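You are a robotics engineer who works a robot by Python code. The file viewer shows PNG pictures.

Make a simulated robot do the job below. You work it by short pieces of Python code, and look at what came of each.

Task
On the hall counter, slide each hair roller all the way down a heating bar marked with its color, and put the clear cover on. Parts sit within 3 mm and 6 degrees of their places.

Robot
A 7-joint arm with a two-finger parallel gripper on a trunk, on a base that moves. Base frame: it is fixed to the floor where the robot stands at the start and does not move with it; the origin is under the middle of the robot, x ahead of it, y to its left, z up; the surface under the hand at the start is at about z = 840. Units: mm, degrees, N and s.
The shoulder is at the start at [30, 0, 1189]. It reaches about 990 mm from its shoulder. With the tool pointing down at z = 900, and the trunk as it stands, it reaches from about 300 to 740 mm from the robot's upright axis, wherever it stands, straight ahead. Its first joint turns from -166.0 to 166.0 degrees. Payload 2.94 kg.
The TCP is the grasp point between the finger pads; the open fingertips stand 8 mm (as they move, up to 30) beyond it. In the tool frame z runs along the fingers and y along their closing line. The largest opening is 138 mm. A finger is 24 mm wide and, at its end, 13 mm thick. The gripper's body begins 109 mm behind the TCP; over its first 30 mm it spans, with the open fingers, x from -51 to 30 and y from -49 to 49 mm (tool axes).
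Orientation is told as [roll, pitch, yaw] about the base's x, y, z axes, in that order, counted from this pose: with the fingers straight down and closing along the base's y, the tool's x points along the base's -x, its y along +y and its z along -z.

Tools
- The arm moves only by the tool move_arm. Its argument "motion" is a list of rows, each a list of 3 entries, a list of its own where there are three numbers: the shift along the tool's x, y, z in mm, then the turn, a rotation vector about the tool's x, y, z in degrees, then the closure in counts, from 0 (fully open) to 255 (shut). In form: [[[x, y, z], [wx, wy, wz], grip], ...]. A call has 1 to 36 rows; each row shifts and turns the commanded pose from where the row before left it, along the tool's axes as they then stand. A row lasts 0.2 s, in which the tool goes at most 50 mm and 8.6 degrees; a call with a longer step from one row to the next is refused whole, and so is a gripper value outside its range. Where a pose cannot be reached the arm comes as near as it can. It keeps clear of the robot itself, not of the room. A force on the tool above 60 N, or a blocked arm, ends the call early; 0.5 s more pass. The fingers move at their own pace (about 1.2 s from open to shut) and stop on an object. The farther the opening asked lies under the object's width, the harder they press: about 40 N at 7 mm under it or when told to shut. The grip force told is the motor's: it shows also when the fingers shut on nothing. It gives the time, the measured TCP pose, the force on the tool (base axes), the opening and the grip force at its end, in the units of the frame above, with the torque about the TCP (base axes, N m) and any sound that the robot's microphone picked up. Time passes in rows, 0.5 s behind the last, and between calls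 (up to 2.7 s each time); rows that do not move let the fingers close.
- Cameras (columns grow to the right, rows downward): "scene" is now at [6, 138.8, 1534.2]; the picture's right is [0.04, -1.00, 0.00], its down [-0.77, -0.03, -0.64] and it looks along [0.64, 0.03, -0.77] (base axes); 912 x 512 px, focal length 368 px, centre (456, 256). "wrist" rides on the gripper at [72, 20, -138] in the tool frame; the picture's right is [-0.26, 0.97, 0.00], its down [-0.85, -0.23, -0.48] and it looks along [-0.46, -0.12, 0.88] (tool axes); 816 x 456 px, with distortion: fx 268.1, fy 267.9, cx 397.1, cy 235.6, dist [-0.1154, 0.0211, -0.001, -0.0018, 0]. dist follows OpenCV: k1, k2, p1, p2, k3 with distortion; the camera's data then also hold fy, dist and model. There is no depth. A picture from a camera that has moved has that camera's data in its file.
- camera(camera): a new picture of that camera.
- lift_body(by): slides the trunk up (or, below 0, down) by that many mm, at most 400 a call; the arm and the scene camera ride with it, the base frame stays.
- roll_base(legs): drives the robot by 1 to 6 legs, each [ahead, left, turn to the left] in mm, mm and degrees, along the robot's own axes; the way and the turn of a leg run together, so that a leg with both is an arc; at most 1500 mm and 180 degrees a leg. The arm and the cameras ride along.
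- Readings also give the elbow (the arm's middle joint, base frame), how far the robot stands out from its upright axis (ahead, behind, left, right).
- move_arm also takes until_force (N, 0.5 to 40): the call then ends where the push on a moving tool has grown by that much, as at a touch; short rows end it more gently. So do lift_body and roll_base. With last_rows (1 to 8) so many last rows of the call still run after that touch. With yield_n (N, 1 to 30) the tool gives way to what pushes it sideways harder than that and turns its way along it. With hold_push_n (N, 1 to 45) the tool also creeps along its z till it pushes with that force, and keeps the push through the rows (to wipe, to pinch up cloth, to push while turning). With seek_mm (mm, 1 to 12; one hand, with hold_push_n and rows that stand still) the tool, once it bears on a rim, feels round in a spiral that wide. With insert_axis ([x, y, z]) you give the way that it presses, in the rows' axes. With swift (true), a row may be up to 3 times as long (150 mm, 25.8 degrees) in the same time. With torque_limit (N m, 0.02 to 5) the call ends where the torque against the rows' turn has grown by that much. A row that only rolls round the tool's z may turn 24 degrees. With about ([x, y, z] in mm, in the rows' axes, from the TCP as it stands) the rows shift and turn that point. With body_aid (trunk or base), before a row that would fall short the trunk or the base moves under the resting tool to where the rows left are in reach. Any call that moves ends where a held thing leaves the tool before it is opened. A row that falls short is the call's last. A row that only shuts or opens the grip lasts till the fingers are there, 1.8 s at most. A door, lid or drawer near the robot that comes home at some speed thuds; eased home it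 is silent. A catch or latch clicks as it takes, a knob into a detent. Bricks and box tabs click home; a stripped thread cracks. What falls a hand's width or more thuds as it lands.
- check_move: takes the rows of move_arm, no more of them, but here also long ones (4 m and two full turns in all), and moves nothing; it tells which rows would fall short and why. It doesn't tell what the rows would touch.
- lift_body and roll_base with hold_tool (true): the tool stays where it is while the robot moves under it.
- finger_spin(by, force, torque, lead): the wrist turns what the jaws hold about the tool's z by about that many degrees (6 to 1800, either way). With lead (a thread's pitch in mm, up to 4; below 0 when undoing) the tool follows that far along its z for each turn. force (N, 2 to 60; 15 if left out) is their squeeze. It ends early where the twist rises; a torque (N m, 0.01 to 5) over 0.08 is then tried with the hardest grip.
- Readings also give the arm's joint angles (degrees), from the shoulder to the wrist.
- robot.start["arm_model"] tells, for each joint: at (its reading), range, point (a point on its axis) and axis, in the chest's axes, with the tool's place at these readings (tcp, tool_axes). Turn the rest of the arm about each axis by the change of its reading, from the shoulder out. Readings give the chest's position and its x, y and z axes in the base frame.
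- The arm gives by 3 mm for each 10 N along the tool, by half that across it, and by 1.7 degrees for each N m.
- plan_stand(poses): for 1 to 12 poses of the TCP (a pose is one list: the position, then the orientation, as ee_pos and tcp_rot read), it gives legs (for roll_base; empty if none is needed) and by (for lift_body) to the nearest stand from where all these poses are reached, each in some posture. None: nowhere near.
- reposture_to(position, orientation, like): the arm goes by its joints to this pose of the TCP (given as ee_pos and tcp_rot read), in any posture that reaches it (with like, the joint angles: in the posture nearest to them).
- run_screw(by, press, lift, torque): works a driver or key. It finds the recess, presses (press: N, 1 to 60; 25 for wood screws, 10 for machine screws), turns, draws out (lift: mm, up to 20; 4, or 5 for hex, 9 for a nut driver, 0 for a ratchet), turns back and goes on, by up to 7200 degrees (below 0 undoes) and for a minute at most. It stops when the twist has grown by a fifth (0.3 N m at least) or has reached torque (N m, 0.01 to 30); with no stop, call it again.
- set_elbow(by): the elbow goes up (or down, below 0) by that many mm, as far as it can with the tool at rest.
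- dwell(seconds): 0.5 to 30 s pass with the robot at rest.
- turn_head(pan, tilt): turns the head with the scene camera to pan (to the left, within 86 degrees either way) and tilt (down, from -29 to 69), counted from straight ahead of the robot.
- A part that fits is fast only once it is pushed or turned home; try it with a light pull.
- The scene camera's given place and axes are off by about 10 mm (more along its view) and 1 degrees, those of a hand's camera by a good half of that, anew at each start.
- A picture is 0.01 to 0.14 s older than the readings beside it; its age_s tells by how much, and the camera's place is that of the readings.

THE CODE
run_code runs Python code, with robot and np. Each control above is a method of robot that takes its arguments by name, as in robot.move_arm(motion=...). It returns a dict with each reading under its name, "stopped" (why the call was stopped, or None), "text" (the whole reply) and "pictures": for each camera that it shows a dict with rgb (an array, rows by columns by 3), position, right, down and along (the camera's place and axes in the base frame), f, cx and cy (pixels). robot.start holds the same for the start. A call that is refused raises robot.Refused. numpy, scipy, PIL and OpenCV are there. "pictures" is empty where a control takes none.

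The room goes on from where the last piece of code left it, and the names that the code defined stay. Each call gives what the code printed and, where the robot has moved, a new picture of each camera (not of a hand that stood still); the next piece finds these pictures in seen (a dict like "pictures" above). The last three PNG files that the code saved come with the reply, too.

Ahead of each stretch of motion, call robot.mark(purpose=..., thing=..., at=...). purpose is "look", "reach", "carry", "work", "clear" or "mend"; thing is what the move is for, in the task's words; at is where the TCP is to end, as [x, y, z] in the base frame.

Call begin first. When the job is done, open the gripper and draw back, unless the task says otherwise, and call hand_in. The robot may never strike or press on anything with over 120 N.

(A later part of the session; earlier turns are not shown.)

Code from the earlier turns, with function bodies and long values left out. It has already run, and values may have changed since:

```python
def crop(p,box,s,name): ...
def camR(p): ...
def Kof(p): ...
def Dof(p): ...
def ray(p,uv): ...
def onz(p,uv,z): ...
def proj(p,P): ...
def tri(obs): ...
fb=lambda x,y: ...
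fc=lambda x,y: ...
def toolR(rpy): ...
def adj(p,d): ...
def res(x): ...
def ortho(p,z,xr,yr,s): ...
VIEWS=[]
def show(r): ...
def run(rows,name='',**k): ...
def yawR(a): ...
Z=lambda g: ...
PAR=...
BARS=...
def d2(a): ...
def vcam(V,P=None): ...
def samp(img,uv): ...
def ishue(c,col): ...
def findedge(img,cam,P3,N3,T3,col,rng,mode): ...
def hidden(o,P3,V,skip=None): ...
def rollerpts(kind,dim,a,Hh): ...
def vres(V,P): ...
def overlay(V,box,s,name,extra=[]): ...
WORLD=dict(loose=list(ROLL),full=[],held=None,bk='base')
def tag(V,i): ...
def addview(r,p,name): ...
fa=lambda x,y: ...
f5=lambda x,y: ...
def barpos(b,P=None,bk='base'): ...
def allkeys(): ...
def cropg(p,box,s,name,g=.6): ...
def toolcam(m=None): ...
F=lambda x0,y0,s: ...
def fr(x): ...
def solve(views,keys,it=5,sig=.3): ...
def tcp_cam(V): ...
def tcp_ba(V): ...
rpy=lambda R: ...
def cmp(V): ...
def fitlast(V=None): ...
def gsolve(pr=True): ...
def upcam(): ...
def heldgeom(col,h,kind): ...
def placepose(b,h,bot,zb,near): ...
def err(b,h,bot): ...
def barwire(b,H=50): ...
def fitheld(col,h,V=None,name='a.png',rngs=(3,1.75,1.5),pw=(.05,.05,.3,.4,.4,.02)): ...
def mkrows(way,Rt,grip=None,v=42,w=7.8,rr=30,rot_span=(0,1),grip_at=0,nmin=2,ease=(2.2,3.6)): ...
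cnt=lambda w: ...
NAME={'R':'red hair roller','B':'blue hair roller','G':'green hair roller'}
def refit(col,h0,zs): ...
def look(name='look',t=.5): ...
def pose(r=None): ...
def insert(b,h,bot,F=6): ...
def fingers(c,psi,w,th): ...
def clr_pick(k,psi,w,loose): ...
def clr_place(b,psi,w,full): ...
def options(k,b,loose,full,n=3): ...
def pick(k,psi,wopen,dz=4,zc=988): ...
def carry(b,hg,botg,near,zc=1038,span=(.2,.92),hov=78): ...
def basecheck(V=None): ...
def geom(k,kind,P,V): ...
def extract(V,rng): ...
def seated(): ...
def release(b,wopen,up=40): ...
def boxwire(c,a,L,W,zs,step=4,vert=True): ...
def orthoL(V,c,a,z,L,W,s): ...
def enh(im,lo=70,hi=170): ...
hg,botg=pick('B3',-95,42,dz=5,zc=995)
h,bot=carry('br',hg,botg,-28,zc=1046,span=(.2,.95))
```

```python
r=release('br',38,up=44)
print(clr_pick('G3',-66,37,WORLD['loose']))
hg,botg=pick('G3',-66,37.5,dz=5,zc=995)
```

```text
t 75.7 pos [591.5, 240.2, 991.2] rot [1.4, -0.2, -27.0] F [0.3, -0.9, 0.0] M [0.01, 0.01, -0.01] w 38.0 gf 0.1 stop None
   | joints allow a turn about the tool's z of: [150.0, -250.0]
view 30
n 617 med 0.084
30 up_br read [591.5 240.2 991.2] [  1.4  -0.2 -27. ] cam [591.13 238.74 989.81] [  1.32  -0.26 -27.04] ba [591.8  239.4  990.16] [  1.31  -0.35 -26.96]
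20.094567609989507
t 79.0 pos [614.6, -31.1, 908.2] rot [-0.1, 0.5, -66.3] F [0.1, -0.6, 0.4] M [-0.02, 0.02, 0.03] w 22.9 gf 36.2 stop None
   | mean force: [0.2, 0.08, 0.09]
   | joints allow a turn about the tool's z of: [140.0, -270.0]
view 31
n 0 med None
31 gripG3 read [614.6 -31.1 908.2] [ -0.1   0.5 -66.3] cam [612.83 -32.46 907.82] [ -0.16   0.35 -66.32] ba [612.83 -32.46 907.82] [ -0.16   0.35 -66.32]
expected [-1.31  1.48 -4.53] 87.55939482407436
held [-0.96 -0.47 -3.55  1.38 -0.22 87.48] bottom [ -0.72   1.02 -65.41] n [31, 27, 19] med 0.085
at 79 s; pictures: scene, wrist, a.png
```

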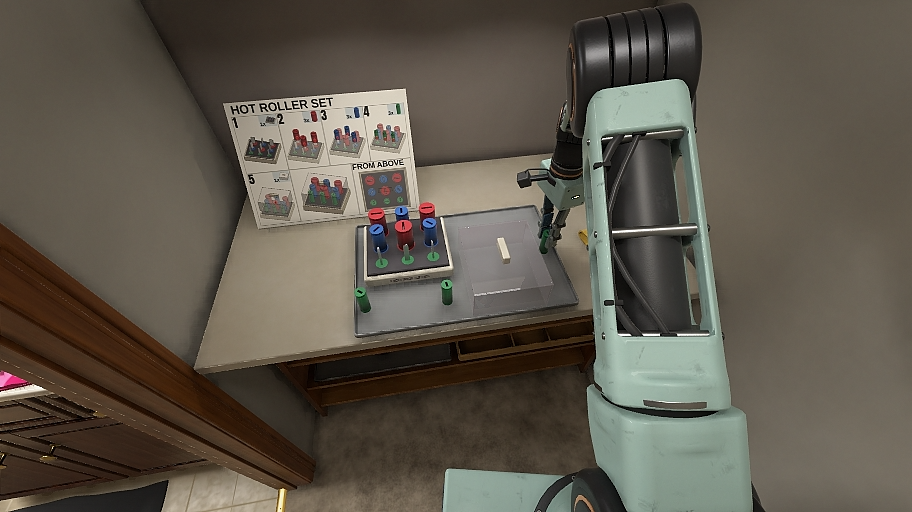

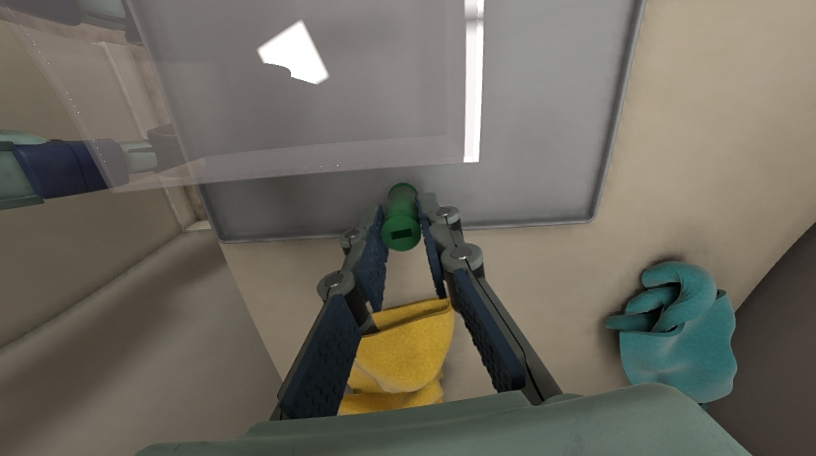

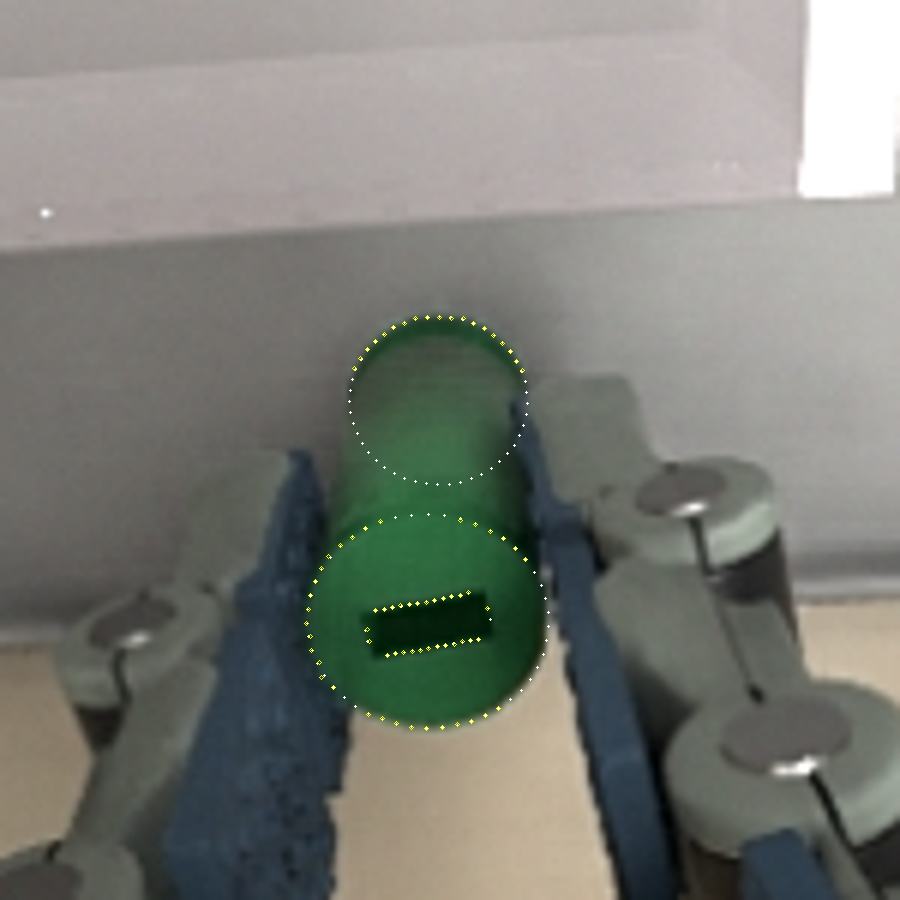

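```python
hh=hg.copy();hh[2]=-4.2;hh[0]+=.3
hg,botg=fitheld('G',hh,rngs=(1.5,1.5),pw=(.05,.05,30,.4,.4,.02),name=None)
def carry(b,hg,botg,near,zc=1038,span=(.2,.92),hov=78):
    col=b[0].upper();T,Rt=placepose(b,hg,botg,PAR['zd'][0]+hov,near);print(T,rpy(Rt));p=pose()[0]
    robot.mark(purpose='carry',thing=NAME[col],at=T.round().tolist())
    r=run(mkrows([[p[0],p[1],zc],[T[0],T[1],zc],T],Rt,rr=45,rot_span=span),'hov_'+b);fitlast()
    gsolve(False);print({k:PAR[k] for k in('mount','base','zd','ztop')});cmp(VIEWS[-1])
    h,bot=fitheld(col,hg,rngs=(1.5,1.5),pw=(.05,.05,30,.4,.4,.02));err(b,h,bot);return h,bot
h,bot=carry('gm',hg,botg,15,zc=1046,span=(.19,.96));d=basecheck()
```

```text
held [-0.64 -0.57 -4.2   1.44 -0.1  87.48] bottom [ -0.53   0.98 -66.06] n [31, 27, 19] med 0.093
[ 534.67  287.18 1025.61] [-1.44  0.1  15.24]
t 82.8 pos [536.2, 288.7, 1025.6] rot [-1.5, -0.1, 15.3] F [-0.3, -0.4, -0.4] M [0.01, 0.02, 0.01] w 22.9 gf 35.9 stop None
   | joints allow a turn about the tool's z of: [190.0, -220.0]
view 32
n 446 med 0.092
32 hov_gm read [ 536.2  288.7 1025.6] [-1.5 -0.1 15.3] cam [ 534.6   288.27 1025.19] [-1.74 -0.1  15.31] ba [ 534.31  288.76 1024.55] [-1.68 -0.11 15.31]
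{'mount': array([-1.73, -0.27,  6.69,  0.34, -0.53, -0.42]), 'base': array([581.03, 296.88,  12.72,  47.98,  58.02]), 'zd': array([881.58]), 'ztop': array([903.33])}
32 hov_gm read [ 536.2  288.7 1025.6] [-1.5 -0.1 15.3] cam [ 534.6   288.27 1025.19] [-1.74 -0.1  15.31] ba [ 534.35  288.66 1024.51] [-1.67 -0.1  15.3 ]
held [-0.65 -0.57 -4.2   1.4  -0.08 87.39] bottom [ -0.57   0.95 -66.05] n [42, 28, 18] med 0.083
bottom err along/across bar 1.26 -0.23 top 1.54 -0.02 height over deck 76.88 angle -0.02
base shift [ 0.08 -0.07  0.04] [0.05 0.07 0.06]
at 83 s; pictures: scene, wrist, a.png
```

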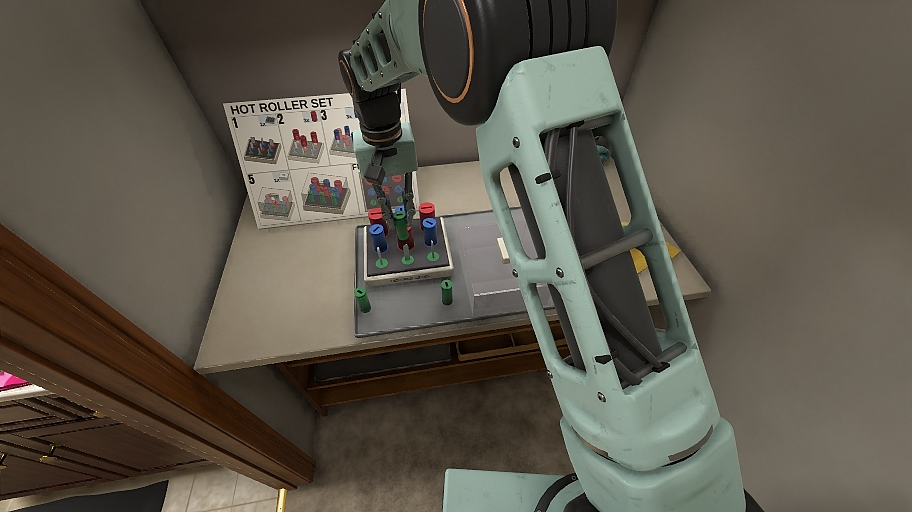

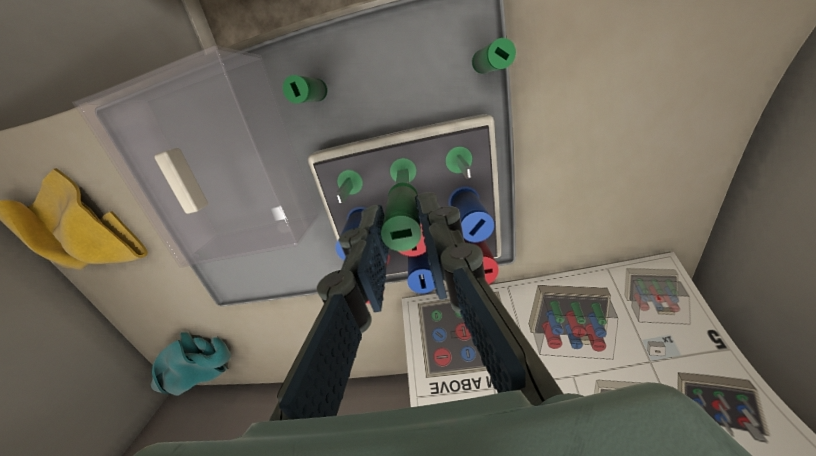

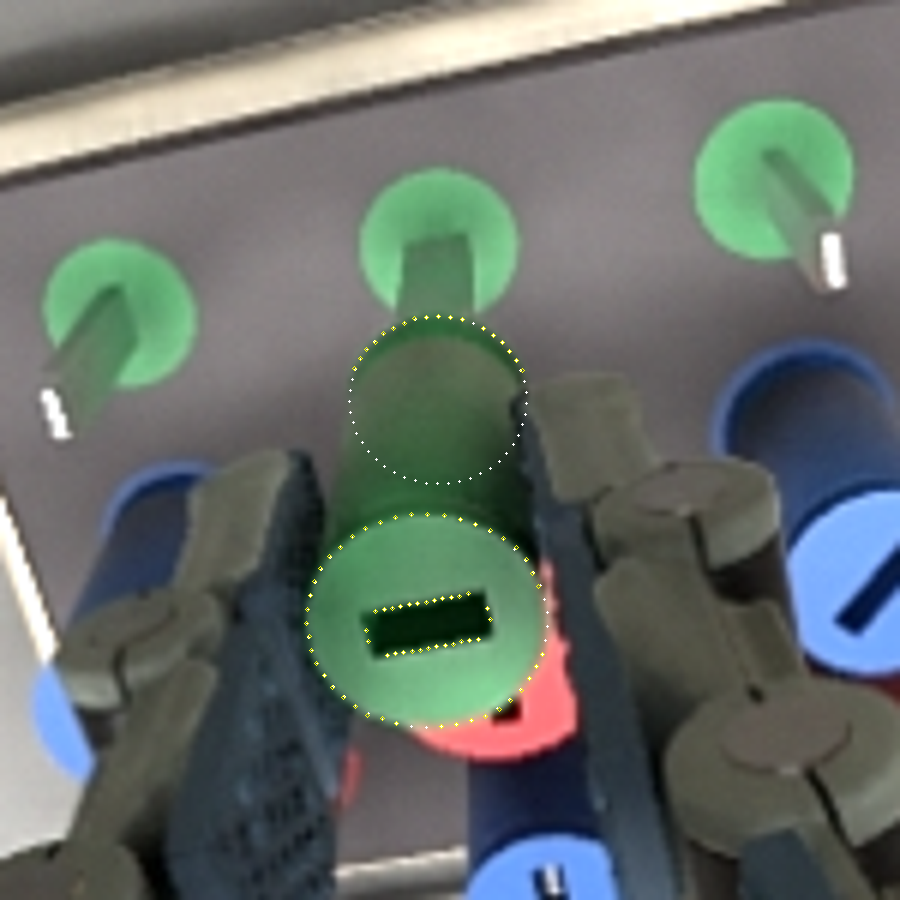

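```python
r=insert('gm',h,bot,6)
```

```text
t 86.6 pos [535.8, 286.2, 948.5] rot [-1.3, 0.3, 15.2] F [-0.2, -0.6, -0.4] M [0.03, 0.0, 0.0] w 22.9 gf 35.7 stop None
   | joints allow a turn about the tool's z of: [190.0, -220.0]
view 33
n 505 med 0.088
33 in_gm read [535.8 286.2 948.5] [-1.3  0.3 15.2] cam [534.82 285.55 948.43] [-1.37  0.22 15.18] ba [534.69 286.44 946.96] [-1.38  0.25 15.22]
held [-1.28 -0.32 -2.87  1.25 -0.35 87.24] bottom [ -0.9    1.03 -64.73] n [48, 28, 19] med 0.071
bottom err along/across bar -0.57 0.68 top -0.43 0.8 height over deck 0.66 angle -0.26
at 87 s; pictures: scene, wrist, a.png
```

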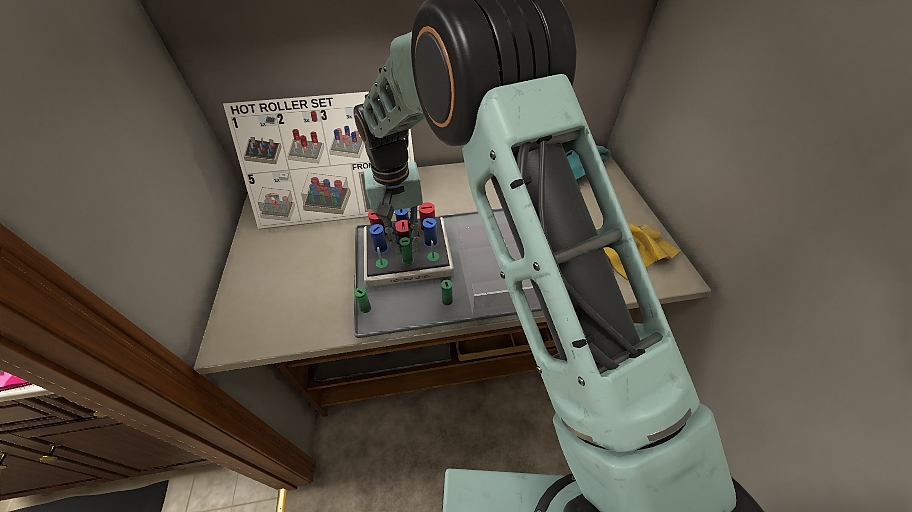

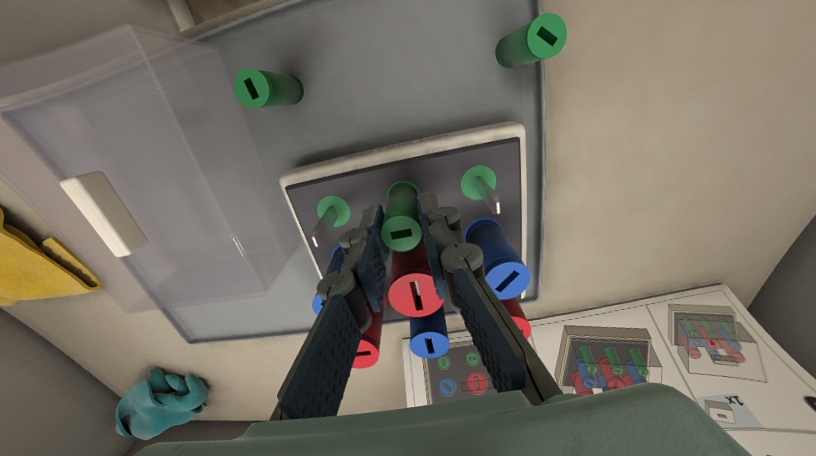

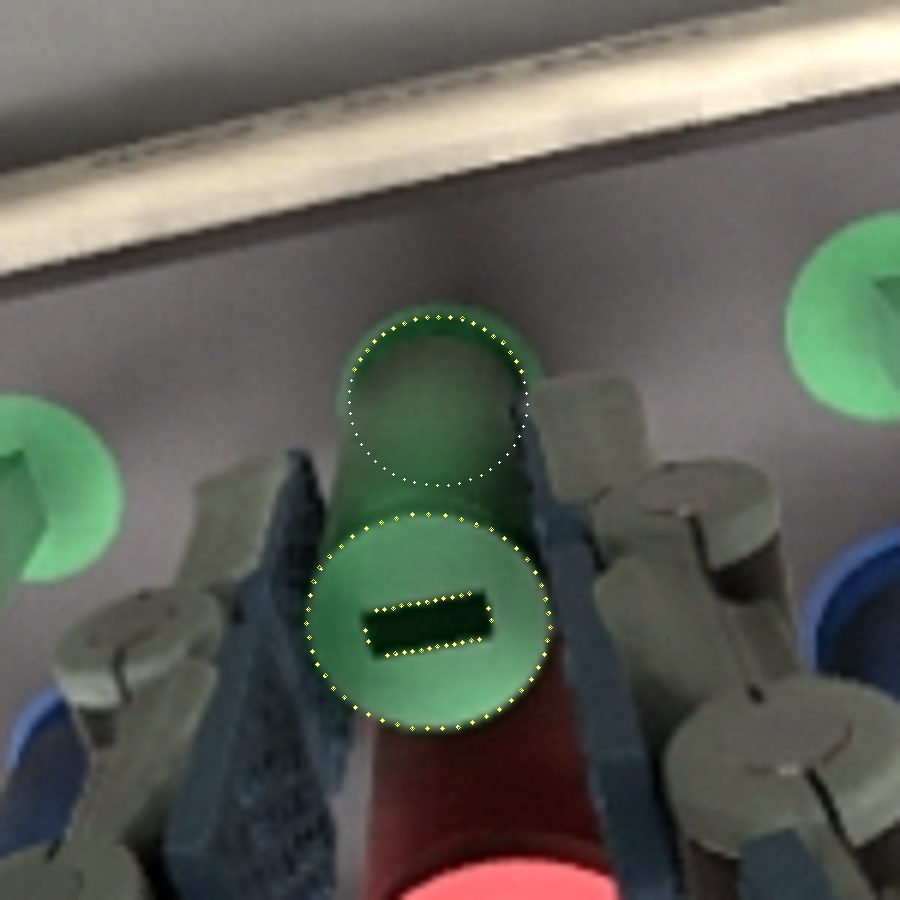

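```python
r=release('gm',34,up=42);seated()
print(clr_pick('G1',40,37,WORLD['loose']),clr_place('gl',-10,34,WORLD['full']))
hg,botg=pick('G1',40,37.5,dz=5,zc=990)
```

```text
t 88.3 pos [536.3, 287.7, 989.6] rot [-1.3, 0.2, 15.2] F [-0.1, -0.3, 0.2] M [-0.01, -0.02, 0.0] w 34.0 gf 0.2 stop None
   | joints allow a turn about the tool's z of: [190.0, -220.0]
view 34
n 469 med 0.106
34 up_gm read [536.3 287.7 989.6] [-1.3  0.2 15.2] cam [535.06 285.98 990.01] [-1.39  0.17 15.22] ba [534.88 286.8  989.45] [-1.38  0.27 15.27]
rl off [ 0.78 -0.37] angle 0.0 gap -0.04
rr off [0.49 0.1 ] angle 0.3 gap 0.01
rm off [ 0.73 -0.26] angle -0.3 gap 0.08
bl off [0.4  0.55] angle 0.0 gap 0.03
bm off [0.49 0.64] angle 0.5 gap -0.02
br off [ 0.57 -0.19] angle 0.2 gap -0.0
gm off [-0.61 -0.58] angle -0.0 gap 0.85
23.05087707822682 9.75103043548275
t 90.9 pos [428.9, 366.5, 908.2] rot [0.0, 0.1, 40.4] F [0.0, 0.4, 0.2] M [0.01, 0.02, -0.01] w 23.1 gf 35.6 stop None
   | mean force: [0.01, 0.0, 0.0]
   | joints allow a turn about the tool's z of: [210.0, -220.0]
view 35
n 490 med 0.114
35 gripG1 read [428.9 366.5 908.2] [-0.   0.1 40.4] cam [427.39 366.24 907.45] [-0.15 -0.   40.37] ba [427.35 365.7  907.99] [ 0.01  0.14 40.25]
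expected [ 0.43  0.51 -4.67] 22.462897051180043
held [ 0.49 -0.35 -3.27  1.27  0.06 22.07] bottom [  0.42   1.02 -65.12] n [42, 28, 19] med 0.087
at 91 s; pictures: scene, wrist, a.png
```

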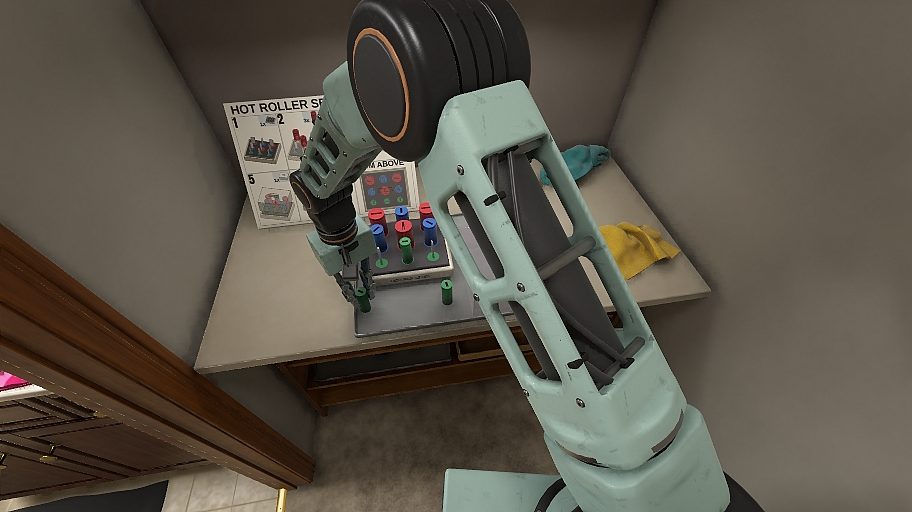

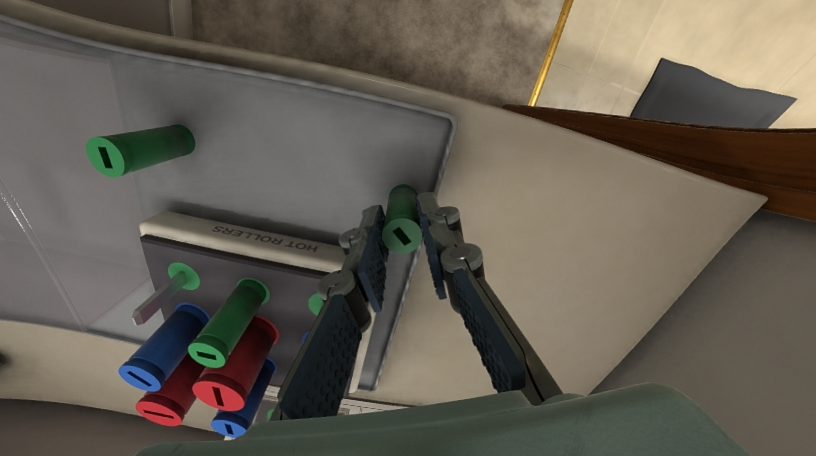

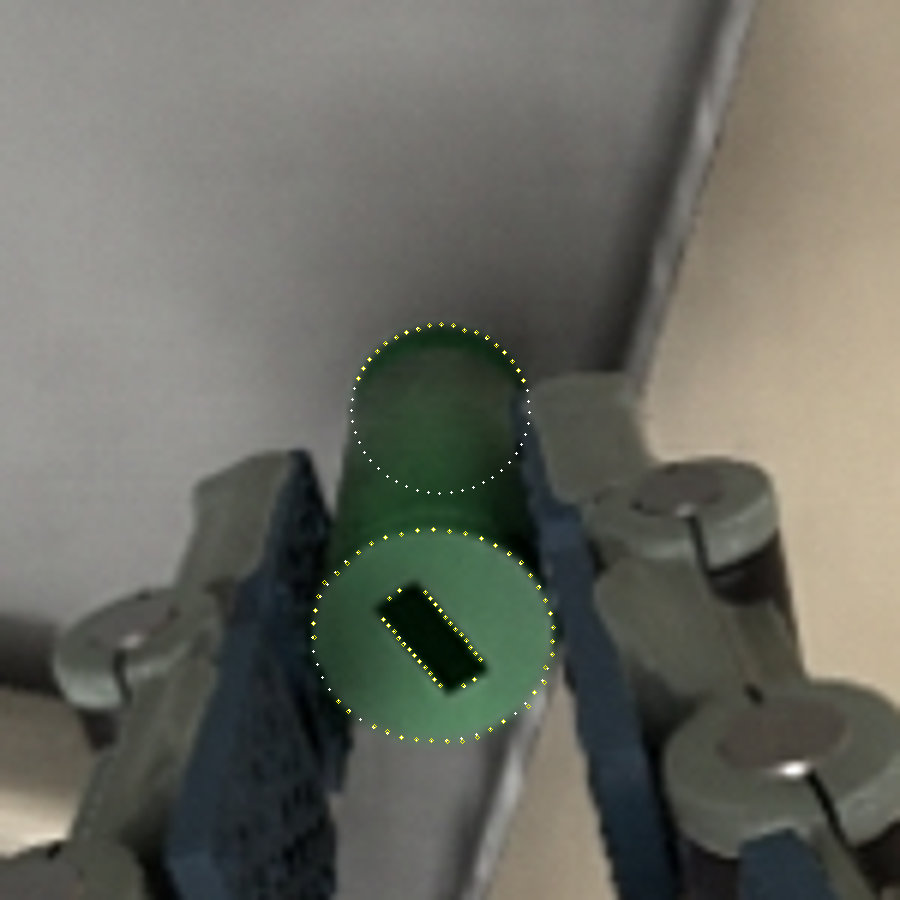

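```python
hh=hg.copy();hh[2]=-3.9;hh[0]+=.3
hg,botg=fitheld('G',hh,rngs=(1.5,1.5),pw=(.05,.05,30,.4,.4,.02),name=None)
h,bot=carry('gl',hg,botg,-10,zc=1036,span=(.15,.96));d=basecheck();seated()
```

```text
held [ 0.8  -0.43 -3.9   1.31  0.17 21.97] bottom [  0.62   0.98 -65.76] n [43, 28, 19] med 0.1
[ 520.73  343.56 1025.34] [-1.31 -0.17 -9.25]
t 93.5 pos [521.3, 344.1, 1027.7] rot [-1.0, -0.5, -9.3] F [-0.3, -0.3, -0.6] M [0.03, 0.0, 0.01] w 23.1 gf 35.3 stop None
   | joints allow a turn about the tool's z of: [150.0, -240.0]
view 36
n 311 med 0.086
36 hov_gl read [ 521.3  344.1 1027.7] [-1.  -0.5 -9.3] cam [ 519.59  342.71 1027.08] [-1.18 -0.43 -9.32] ba [ 519.44  343.72 1027.36] [-1.07 -0.46 -9.27]
{'mount': array([-1.71, -0.24,  6.6 ,  0.34, -0.52, -0.42]), 'base': array([581.03, 296.85,  12.72,  47.97,  58.01]), 'zd': array([881.76]), 'ztop': array([903.51])}
36 hov_gl read [ 521.3  344.1 1027.7] [-1.  -0.5 -9.3] cam [ 519.59  342.71 1027.08] [-1.18 -0.43 -9.32] ba [ 519.55  343.75 1027.29] [-1.13 -0.47 -9.29]
held [ 0.77 -0.39 -3.9   1.22  0.09 22.16] bottom [  0.68   0.93 -65.75] n [45, 28, 19] med 0.09
bottom err along/across bar -0.67 0.48 top -1.1 0.54 height over deck 79.78 angle 0.15
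base shift [ 0.03 -0.05 -0.05] [0.08 0.1  0.07]
rl off [ 0.78 -0.36] angle 0.0 gap -0.07
rr off [0.5  0.09] angle 0.3 gap -0.02
rm off [ 0.73 -0.26] angle -0.3 gap 0.02
bl off [0.39 0.56] angle 0.0 gap -0.02
bm off [0.47 0.62] angle 0.6 gap -0.02
br off [ 0.58 -0.17] angle 0.3 gap -0.04
gm off [-0.36 -0.6 ] angle 0.0 gap 0.09
at 94 s; pictures: scene, wrist, a.png
```

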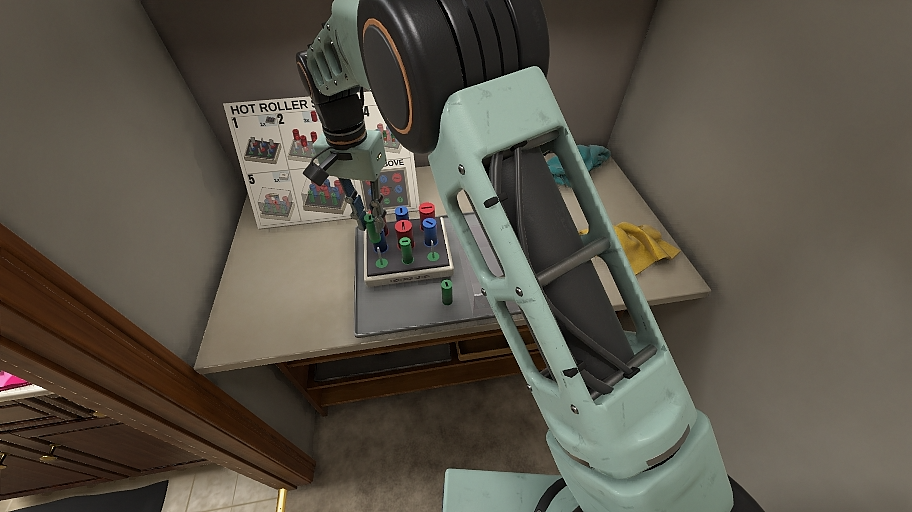

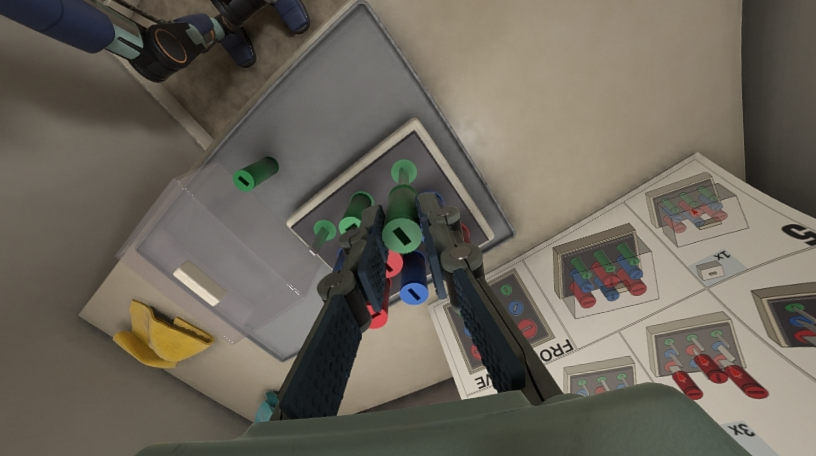

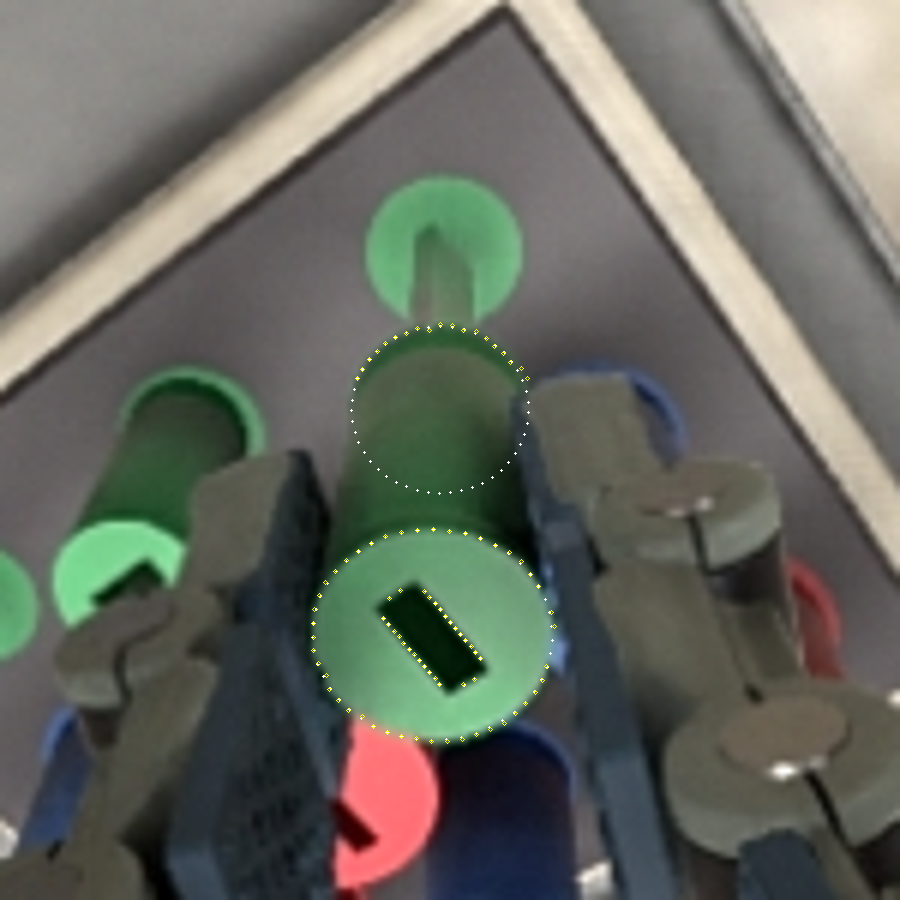

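```python
r=insert('gl',h,bot,6)
for ps in(-20,-10,0,12,24,40,52):print(ps,clr_pick('G2',ps,35,['G2']),clr_place('gr',ps-6.4,32,list(BARS)))
```

```text
t 97.4 pos [521.3, 342.0, 948.1] rot [-1.1, -0.1, -9.3] F [-0.5, -0.2, 5.2] M [-0.05, 0.03, 0.05] w 23.1 gf 34.8 stop None
   | joints allow a turn about the tool's z of: [160.0, -250.0]
view 37
n 352 med 0.083
37 in_gl read [521.3 342.  948.1] [-1.1 -0.1 -9.3] cam [519.78 342.71 948.05] [-1.16 -0.02 -9.25] ba [520.49 342.72 947.2 ] [-1.16  0.   -9.21]
held [ 0.56 -0.27 -3.35  1.13  0.08 22.1 ] bottom [  0.48   0.95 -65.2 ] n [48, 28, 18] med 0.066
bottom err along/across bar -0.68 -0.46 top -0.59 -0.46 height over deck 0.24 angle 0.16
-20 9.087622307865923 8.675378727798785
-10 7.645255674336511 11.778268729640024
0 7.478598701832077 10.461751478829006
12 8.966925552614228 12.09818966400496
24 7.5713927617181245 12.32991164994805
40 8.124074629121873 10.490183592096725
52 10.660807883619645 11.636487563673688
at 97 s; pictures: scene, wrist, a.png
```

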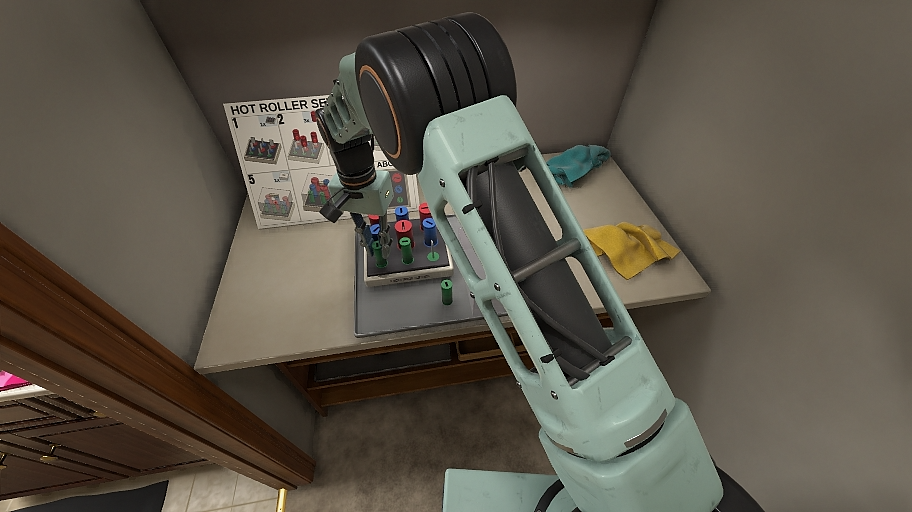

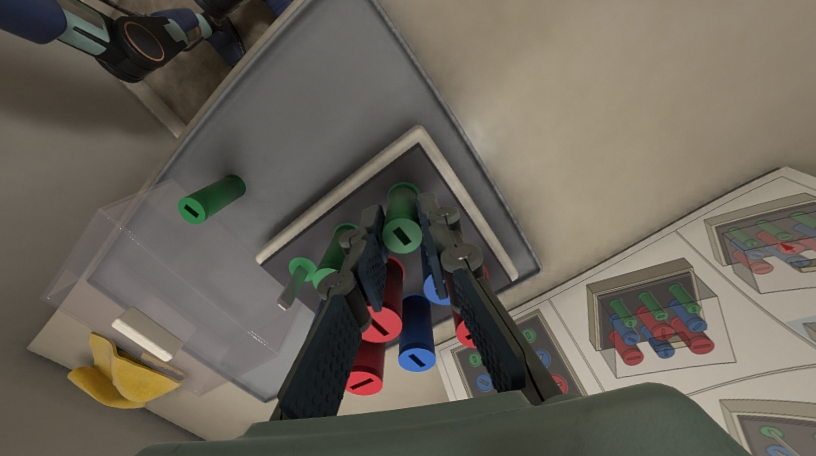

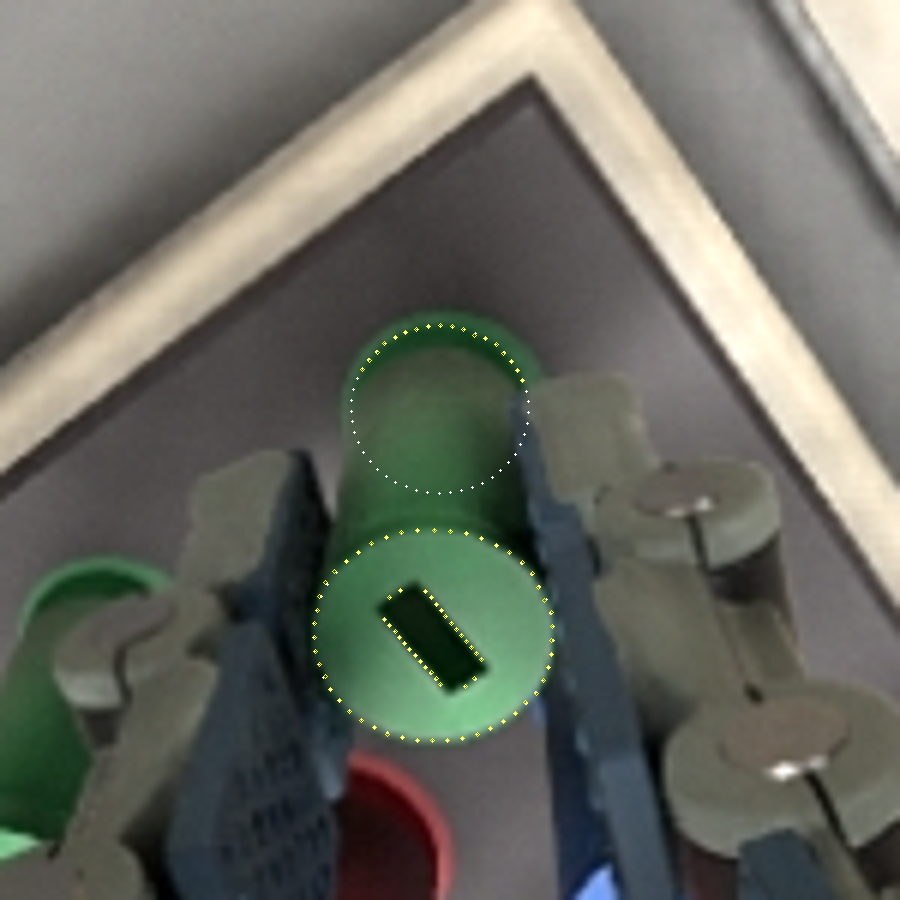

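```python
r=release('gl',34.5,up=43)
hg,botg=pick('G2',12,34.5,dz=5,zc=992)
```

```text
t 99.4 pos [523.0, 342.7, 987.4] rot [-1.1, -0.1, -9.3] F [0.3, -0.8, -0.6] M [0.0, 0.02, -0.02] w 34.7 gf 0.1 stop None
   | joints allow a turn about the tool's z of: [150.0, -250.0]
view 38
n 430 med 0.135
38 up_gl read [523.  342.7 987.4] [-1.1 -0.1 -9.3] cam [522.2  343.05 986.73] [-1.22 -0.06 -9.17] ba [521.77 343.16 986.62] [-1.43 -0.   -9.41]
t 102.2 pos [456.8, 191.8, 910.5] rot [0.1, 0.3, 11.7] F [0.0, 0.5, 0.1] M [-0.03, -0.02, 0.0] w 23.0 gf 35.9 stop None
   | mean force: [0.11, 0.11, 0.31]
   | joints allow a turn about the tool's z of: [210.0, -230.0]
view 39
n 182 med 0.323
39 gripG2 read [456.8 191.8 910.5] [ 0.1  0.3 11.7] cam [455.1  190.33 909.02] [ 0.01  0.3  11.63] ba [454.04 190.15 910.14] [ 0.37  0.4  11.52]
expected [ 2.01  1.41 -6.62] 7.501933951799218
held [ 0.72 -0.12 -4.91  0.77 -0.15  7.44] bottom [  0.88   0.71 -66.76] n [44, 28, 19] med 0.075
at 102 s; pictures: scene, wrist, a.png
```

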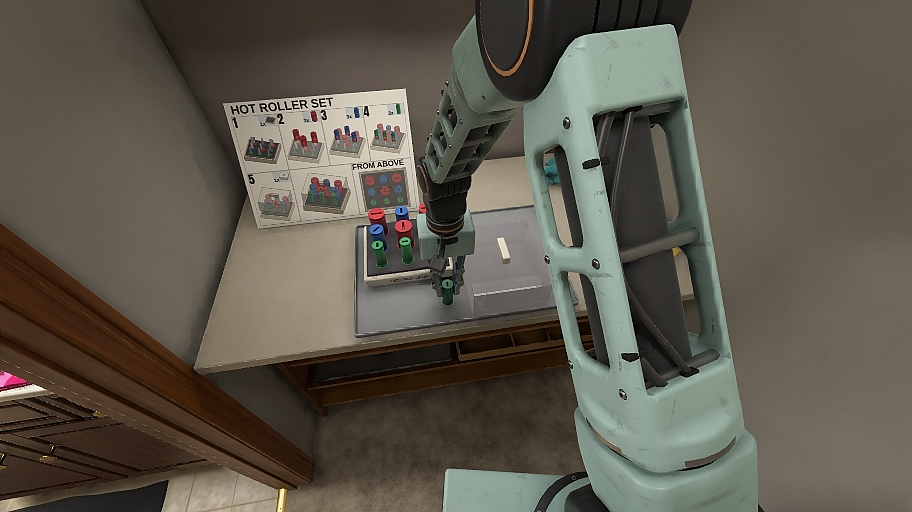

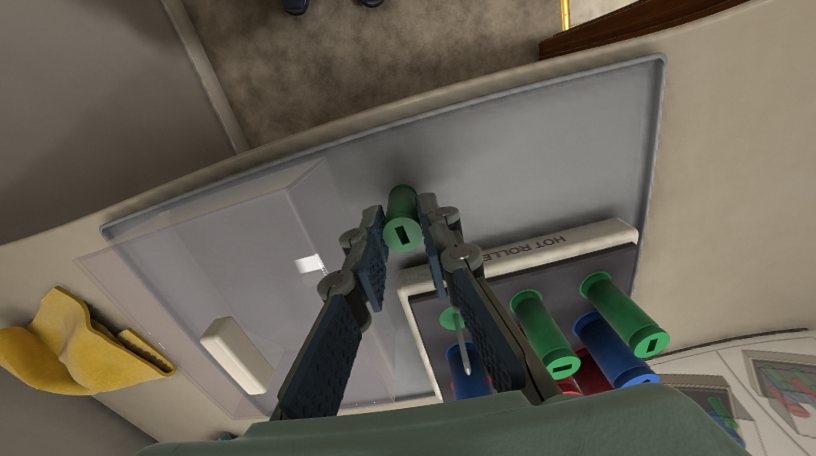

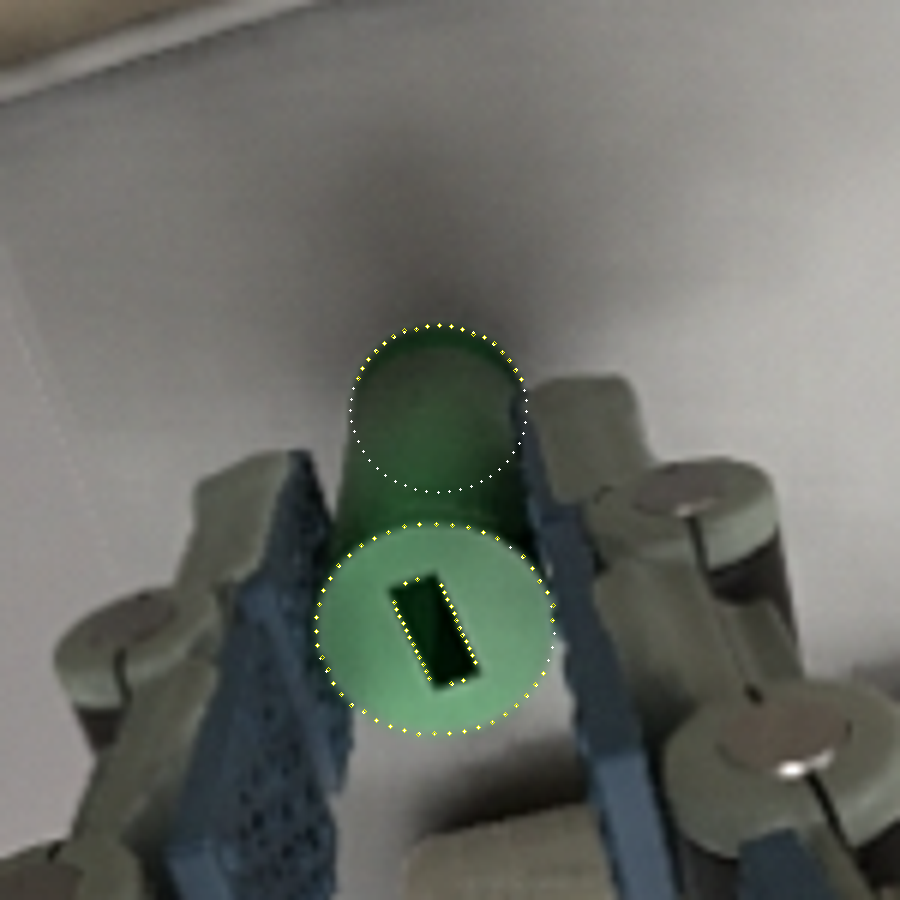

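```python
for i in(37,38,39):
    V=VIEWS[i];r_=vres(V,PAR);j=0;s=[]
    for k,kind,idx,uv,n in V['obs']:s.append((k,kind,len(idx),float(np.median(abs(r_[j:j+len(idx)])).round(2))));j+=len(idx)
    print(i,s)
seated();basecheck(VIEWS[38])
overlay(VIEWS[38],(160,100,560,400),4,'a.png');overlay(VIEWS[39],(380,200,700,410),4,'b.png')
```

```text
37 [('G2', 'top', 46, 0.06), ('G2', 'slot', 28, 0.05), ('G2', 'bot', 13, 0.05), ('gr', 'disc', 27, 0.04), ('rl_', 'top', 14, 0.2), ('rr_', 'top', 36, 0.05), ('rr_', 'slot', 28, 0.08), ('rm_', 'top', 29, 0.14), ('rm_', 'slot', 22, 0.07), ('bl_', 'top', 19, 0.09), ('bm_', 'top', 47, 0.1), ('bm_', 'slot', 28, 0.1), ('gm_', 'top', 15, 0.16)]
38 [('G2', 'top', 32, 0.09), ('G2', 'slot', 26, 0.08), ('gr', 'disc', 28, 0.06), ('rl_', 'top', 17, 0.17), ('rl_', 'slot', 9, 0.13), ('rr_', 'top', 46, 0.11), ('rr_', 'slot', 28, 0.07), ('rm_', 'top', 30, 0.12), ('rm_', 'slot', 23, 0.09), ('bl_', 'top', 25, 0.07), ('bl_', 'slot', 15, 0.12), ('bm_', 'top', 47, 0.1), ('bm_', 'slot', 28, 0.05), ('gl_', 'top', 48, 0.05), ('gl_', 'slot', 28, 0.07)]
39 [('gr', 'disc', 22, 0.42), ('bl_', 'top', 20, 0.96), ('gm_', 'top', 37, 0.44), ('gm_', 'slot', 28, 0.27), ('gl_', 'top', 47, 0.27), ('gl_', 'slot', 28, 0.22)]
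rl off [ 0.78 -0.36] angle 0.0 gap -0.07
rr off [0.5  0.09] angle 0.3 gap -0.02
rm off [ 0.73 -0.26] angle -0.3 gap 0.02
bl off [0.39 0.56] angle 0.0 gap -0.02
bm off [0.47 0.62] angle 0.6 gap -0.02
br off [ 0.58 -0.17] angle 0.3 gap -0.04
gm off [-0.36 -0.6 ] angle 0.0 gap 0.09
gl off [-0.67 -0.43] angle 0.8 gap 0.95
base shift [0.03 0.01 0.03] [22.45 11.36 19.15]
at 102 s; pictures: a.png, b.png
```

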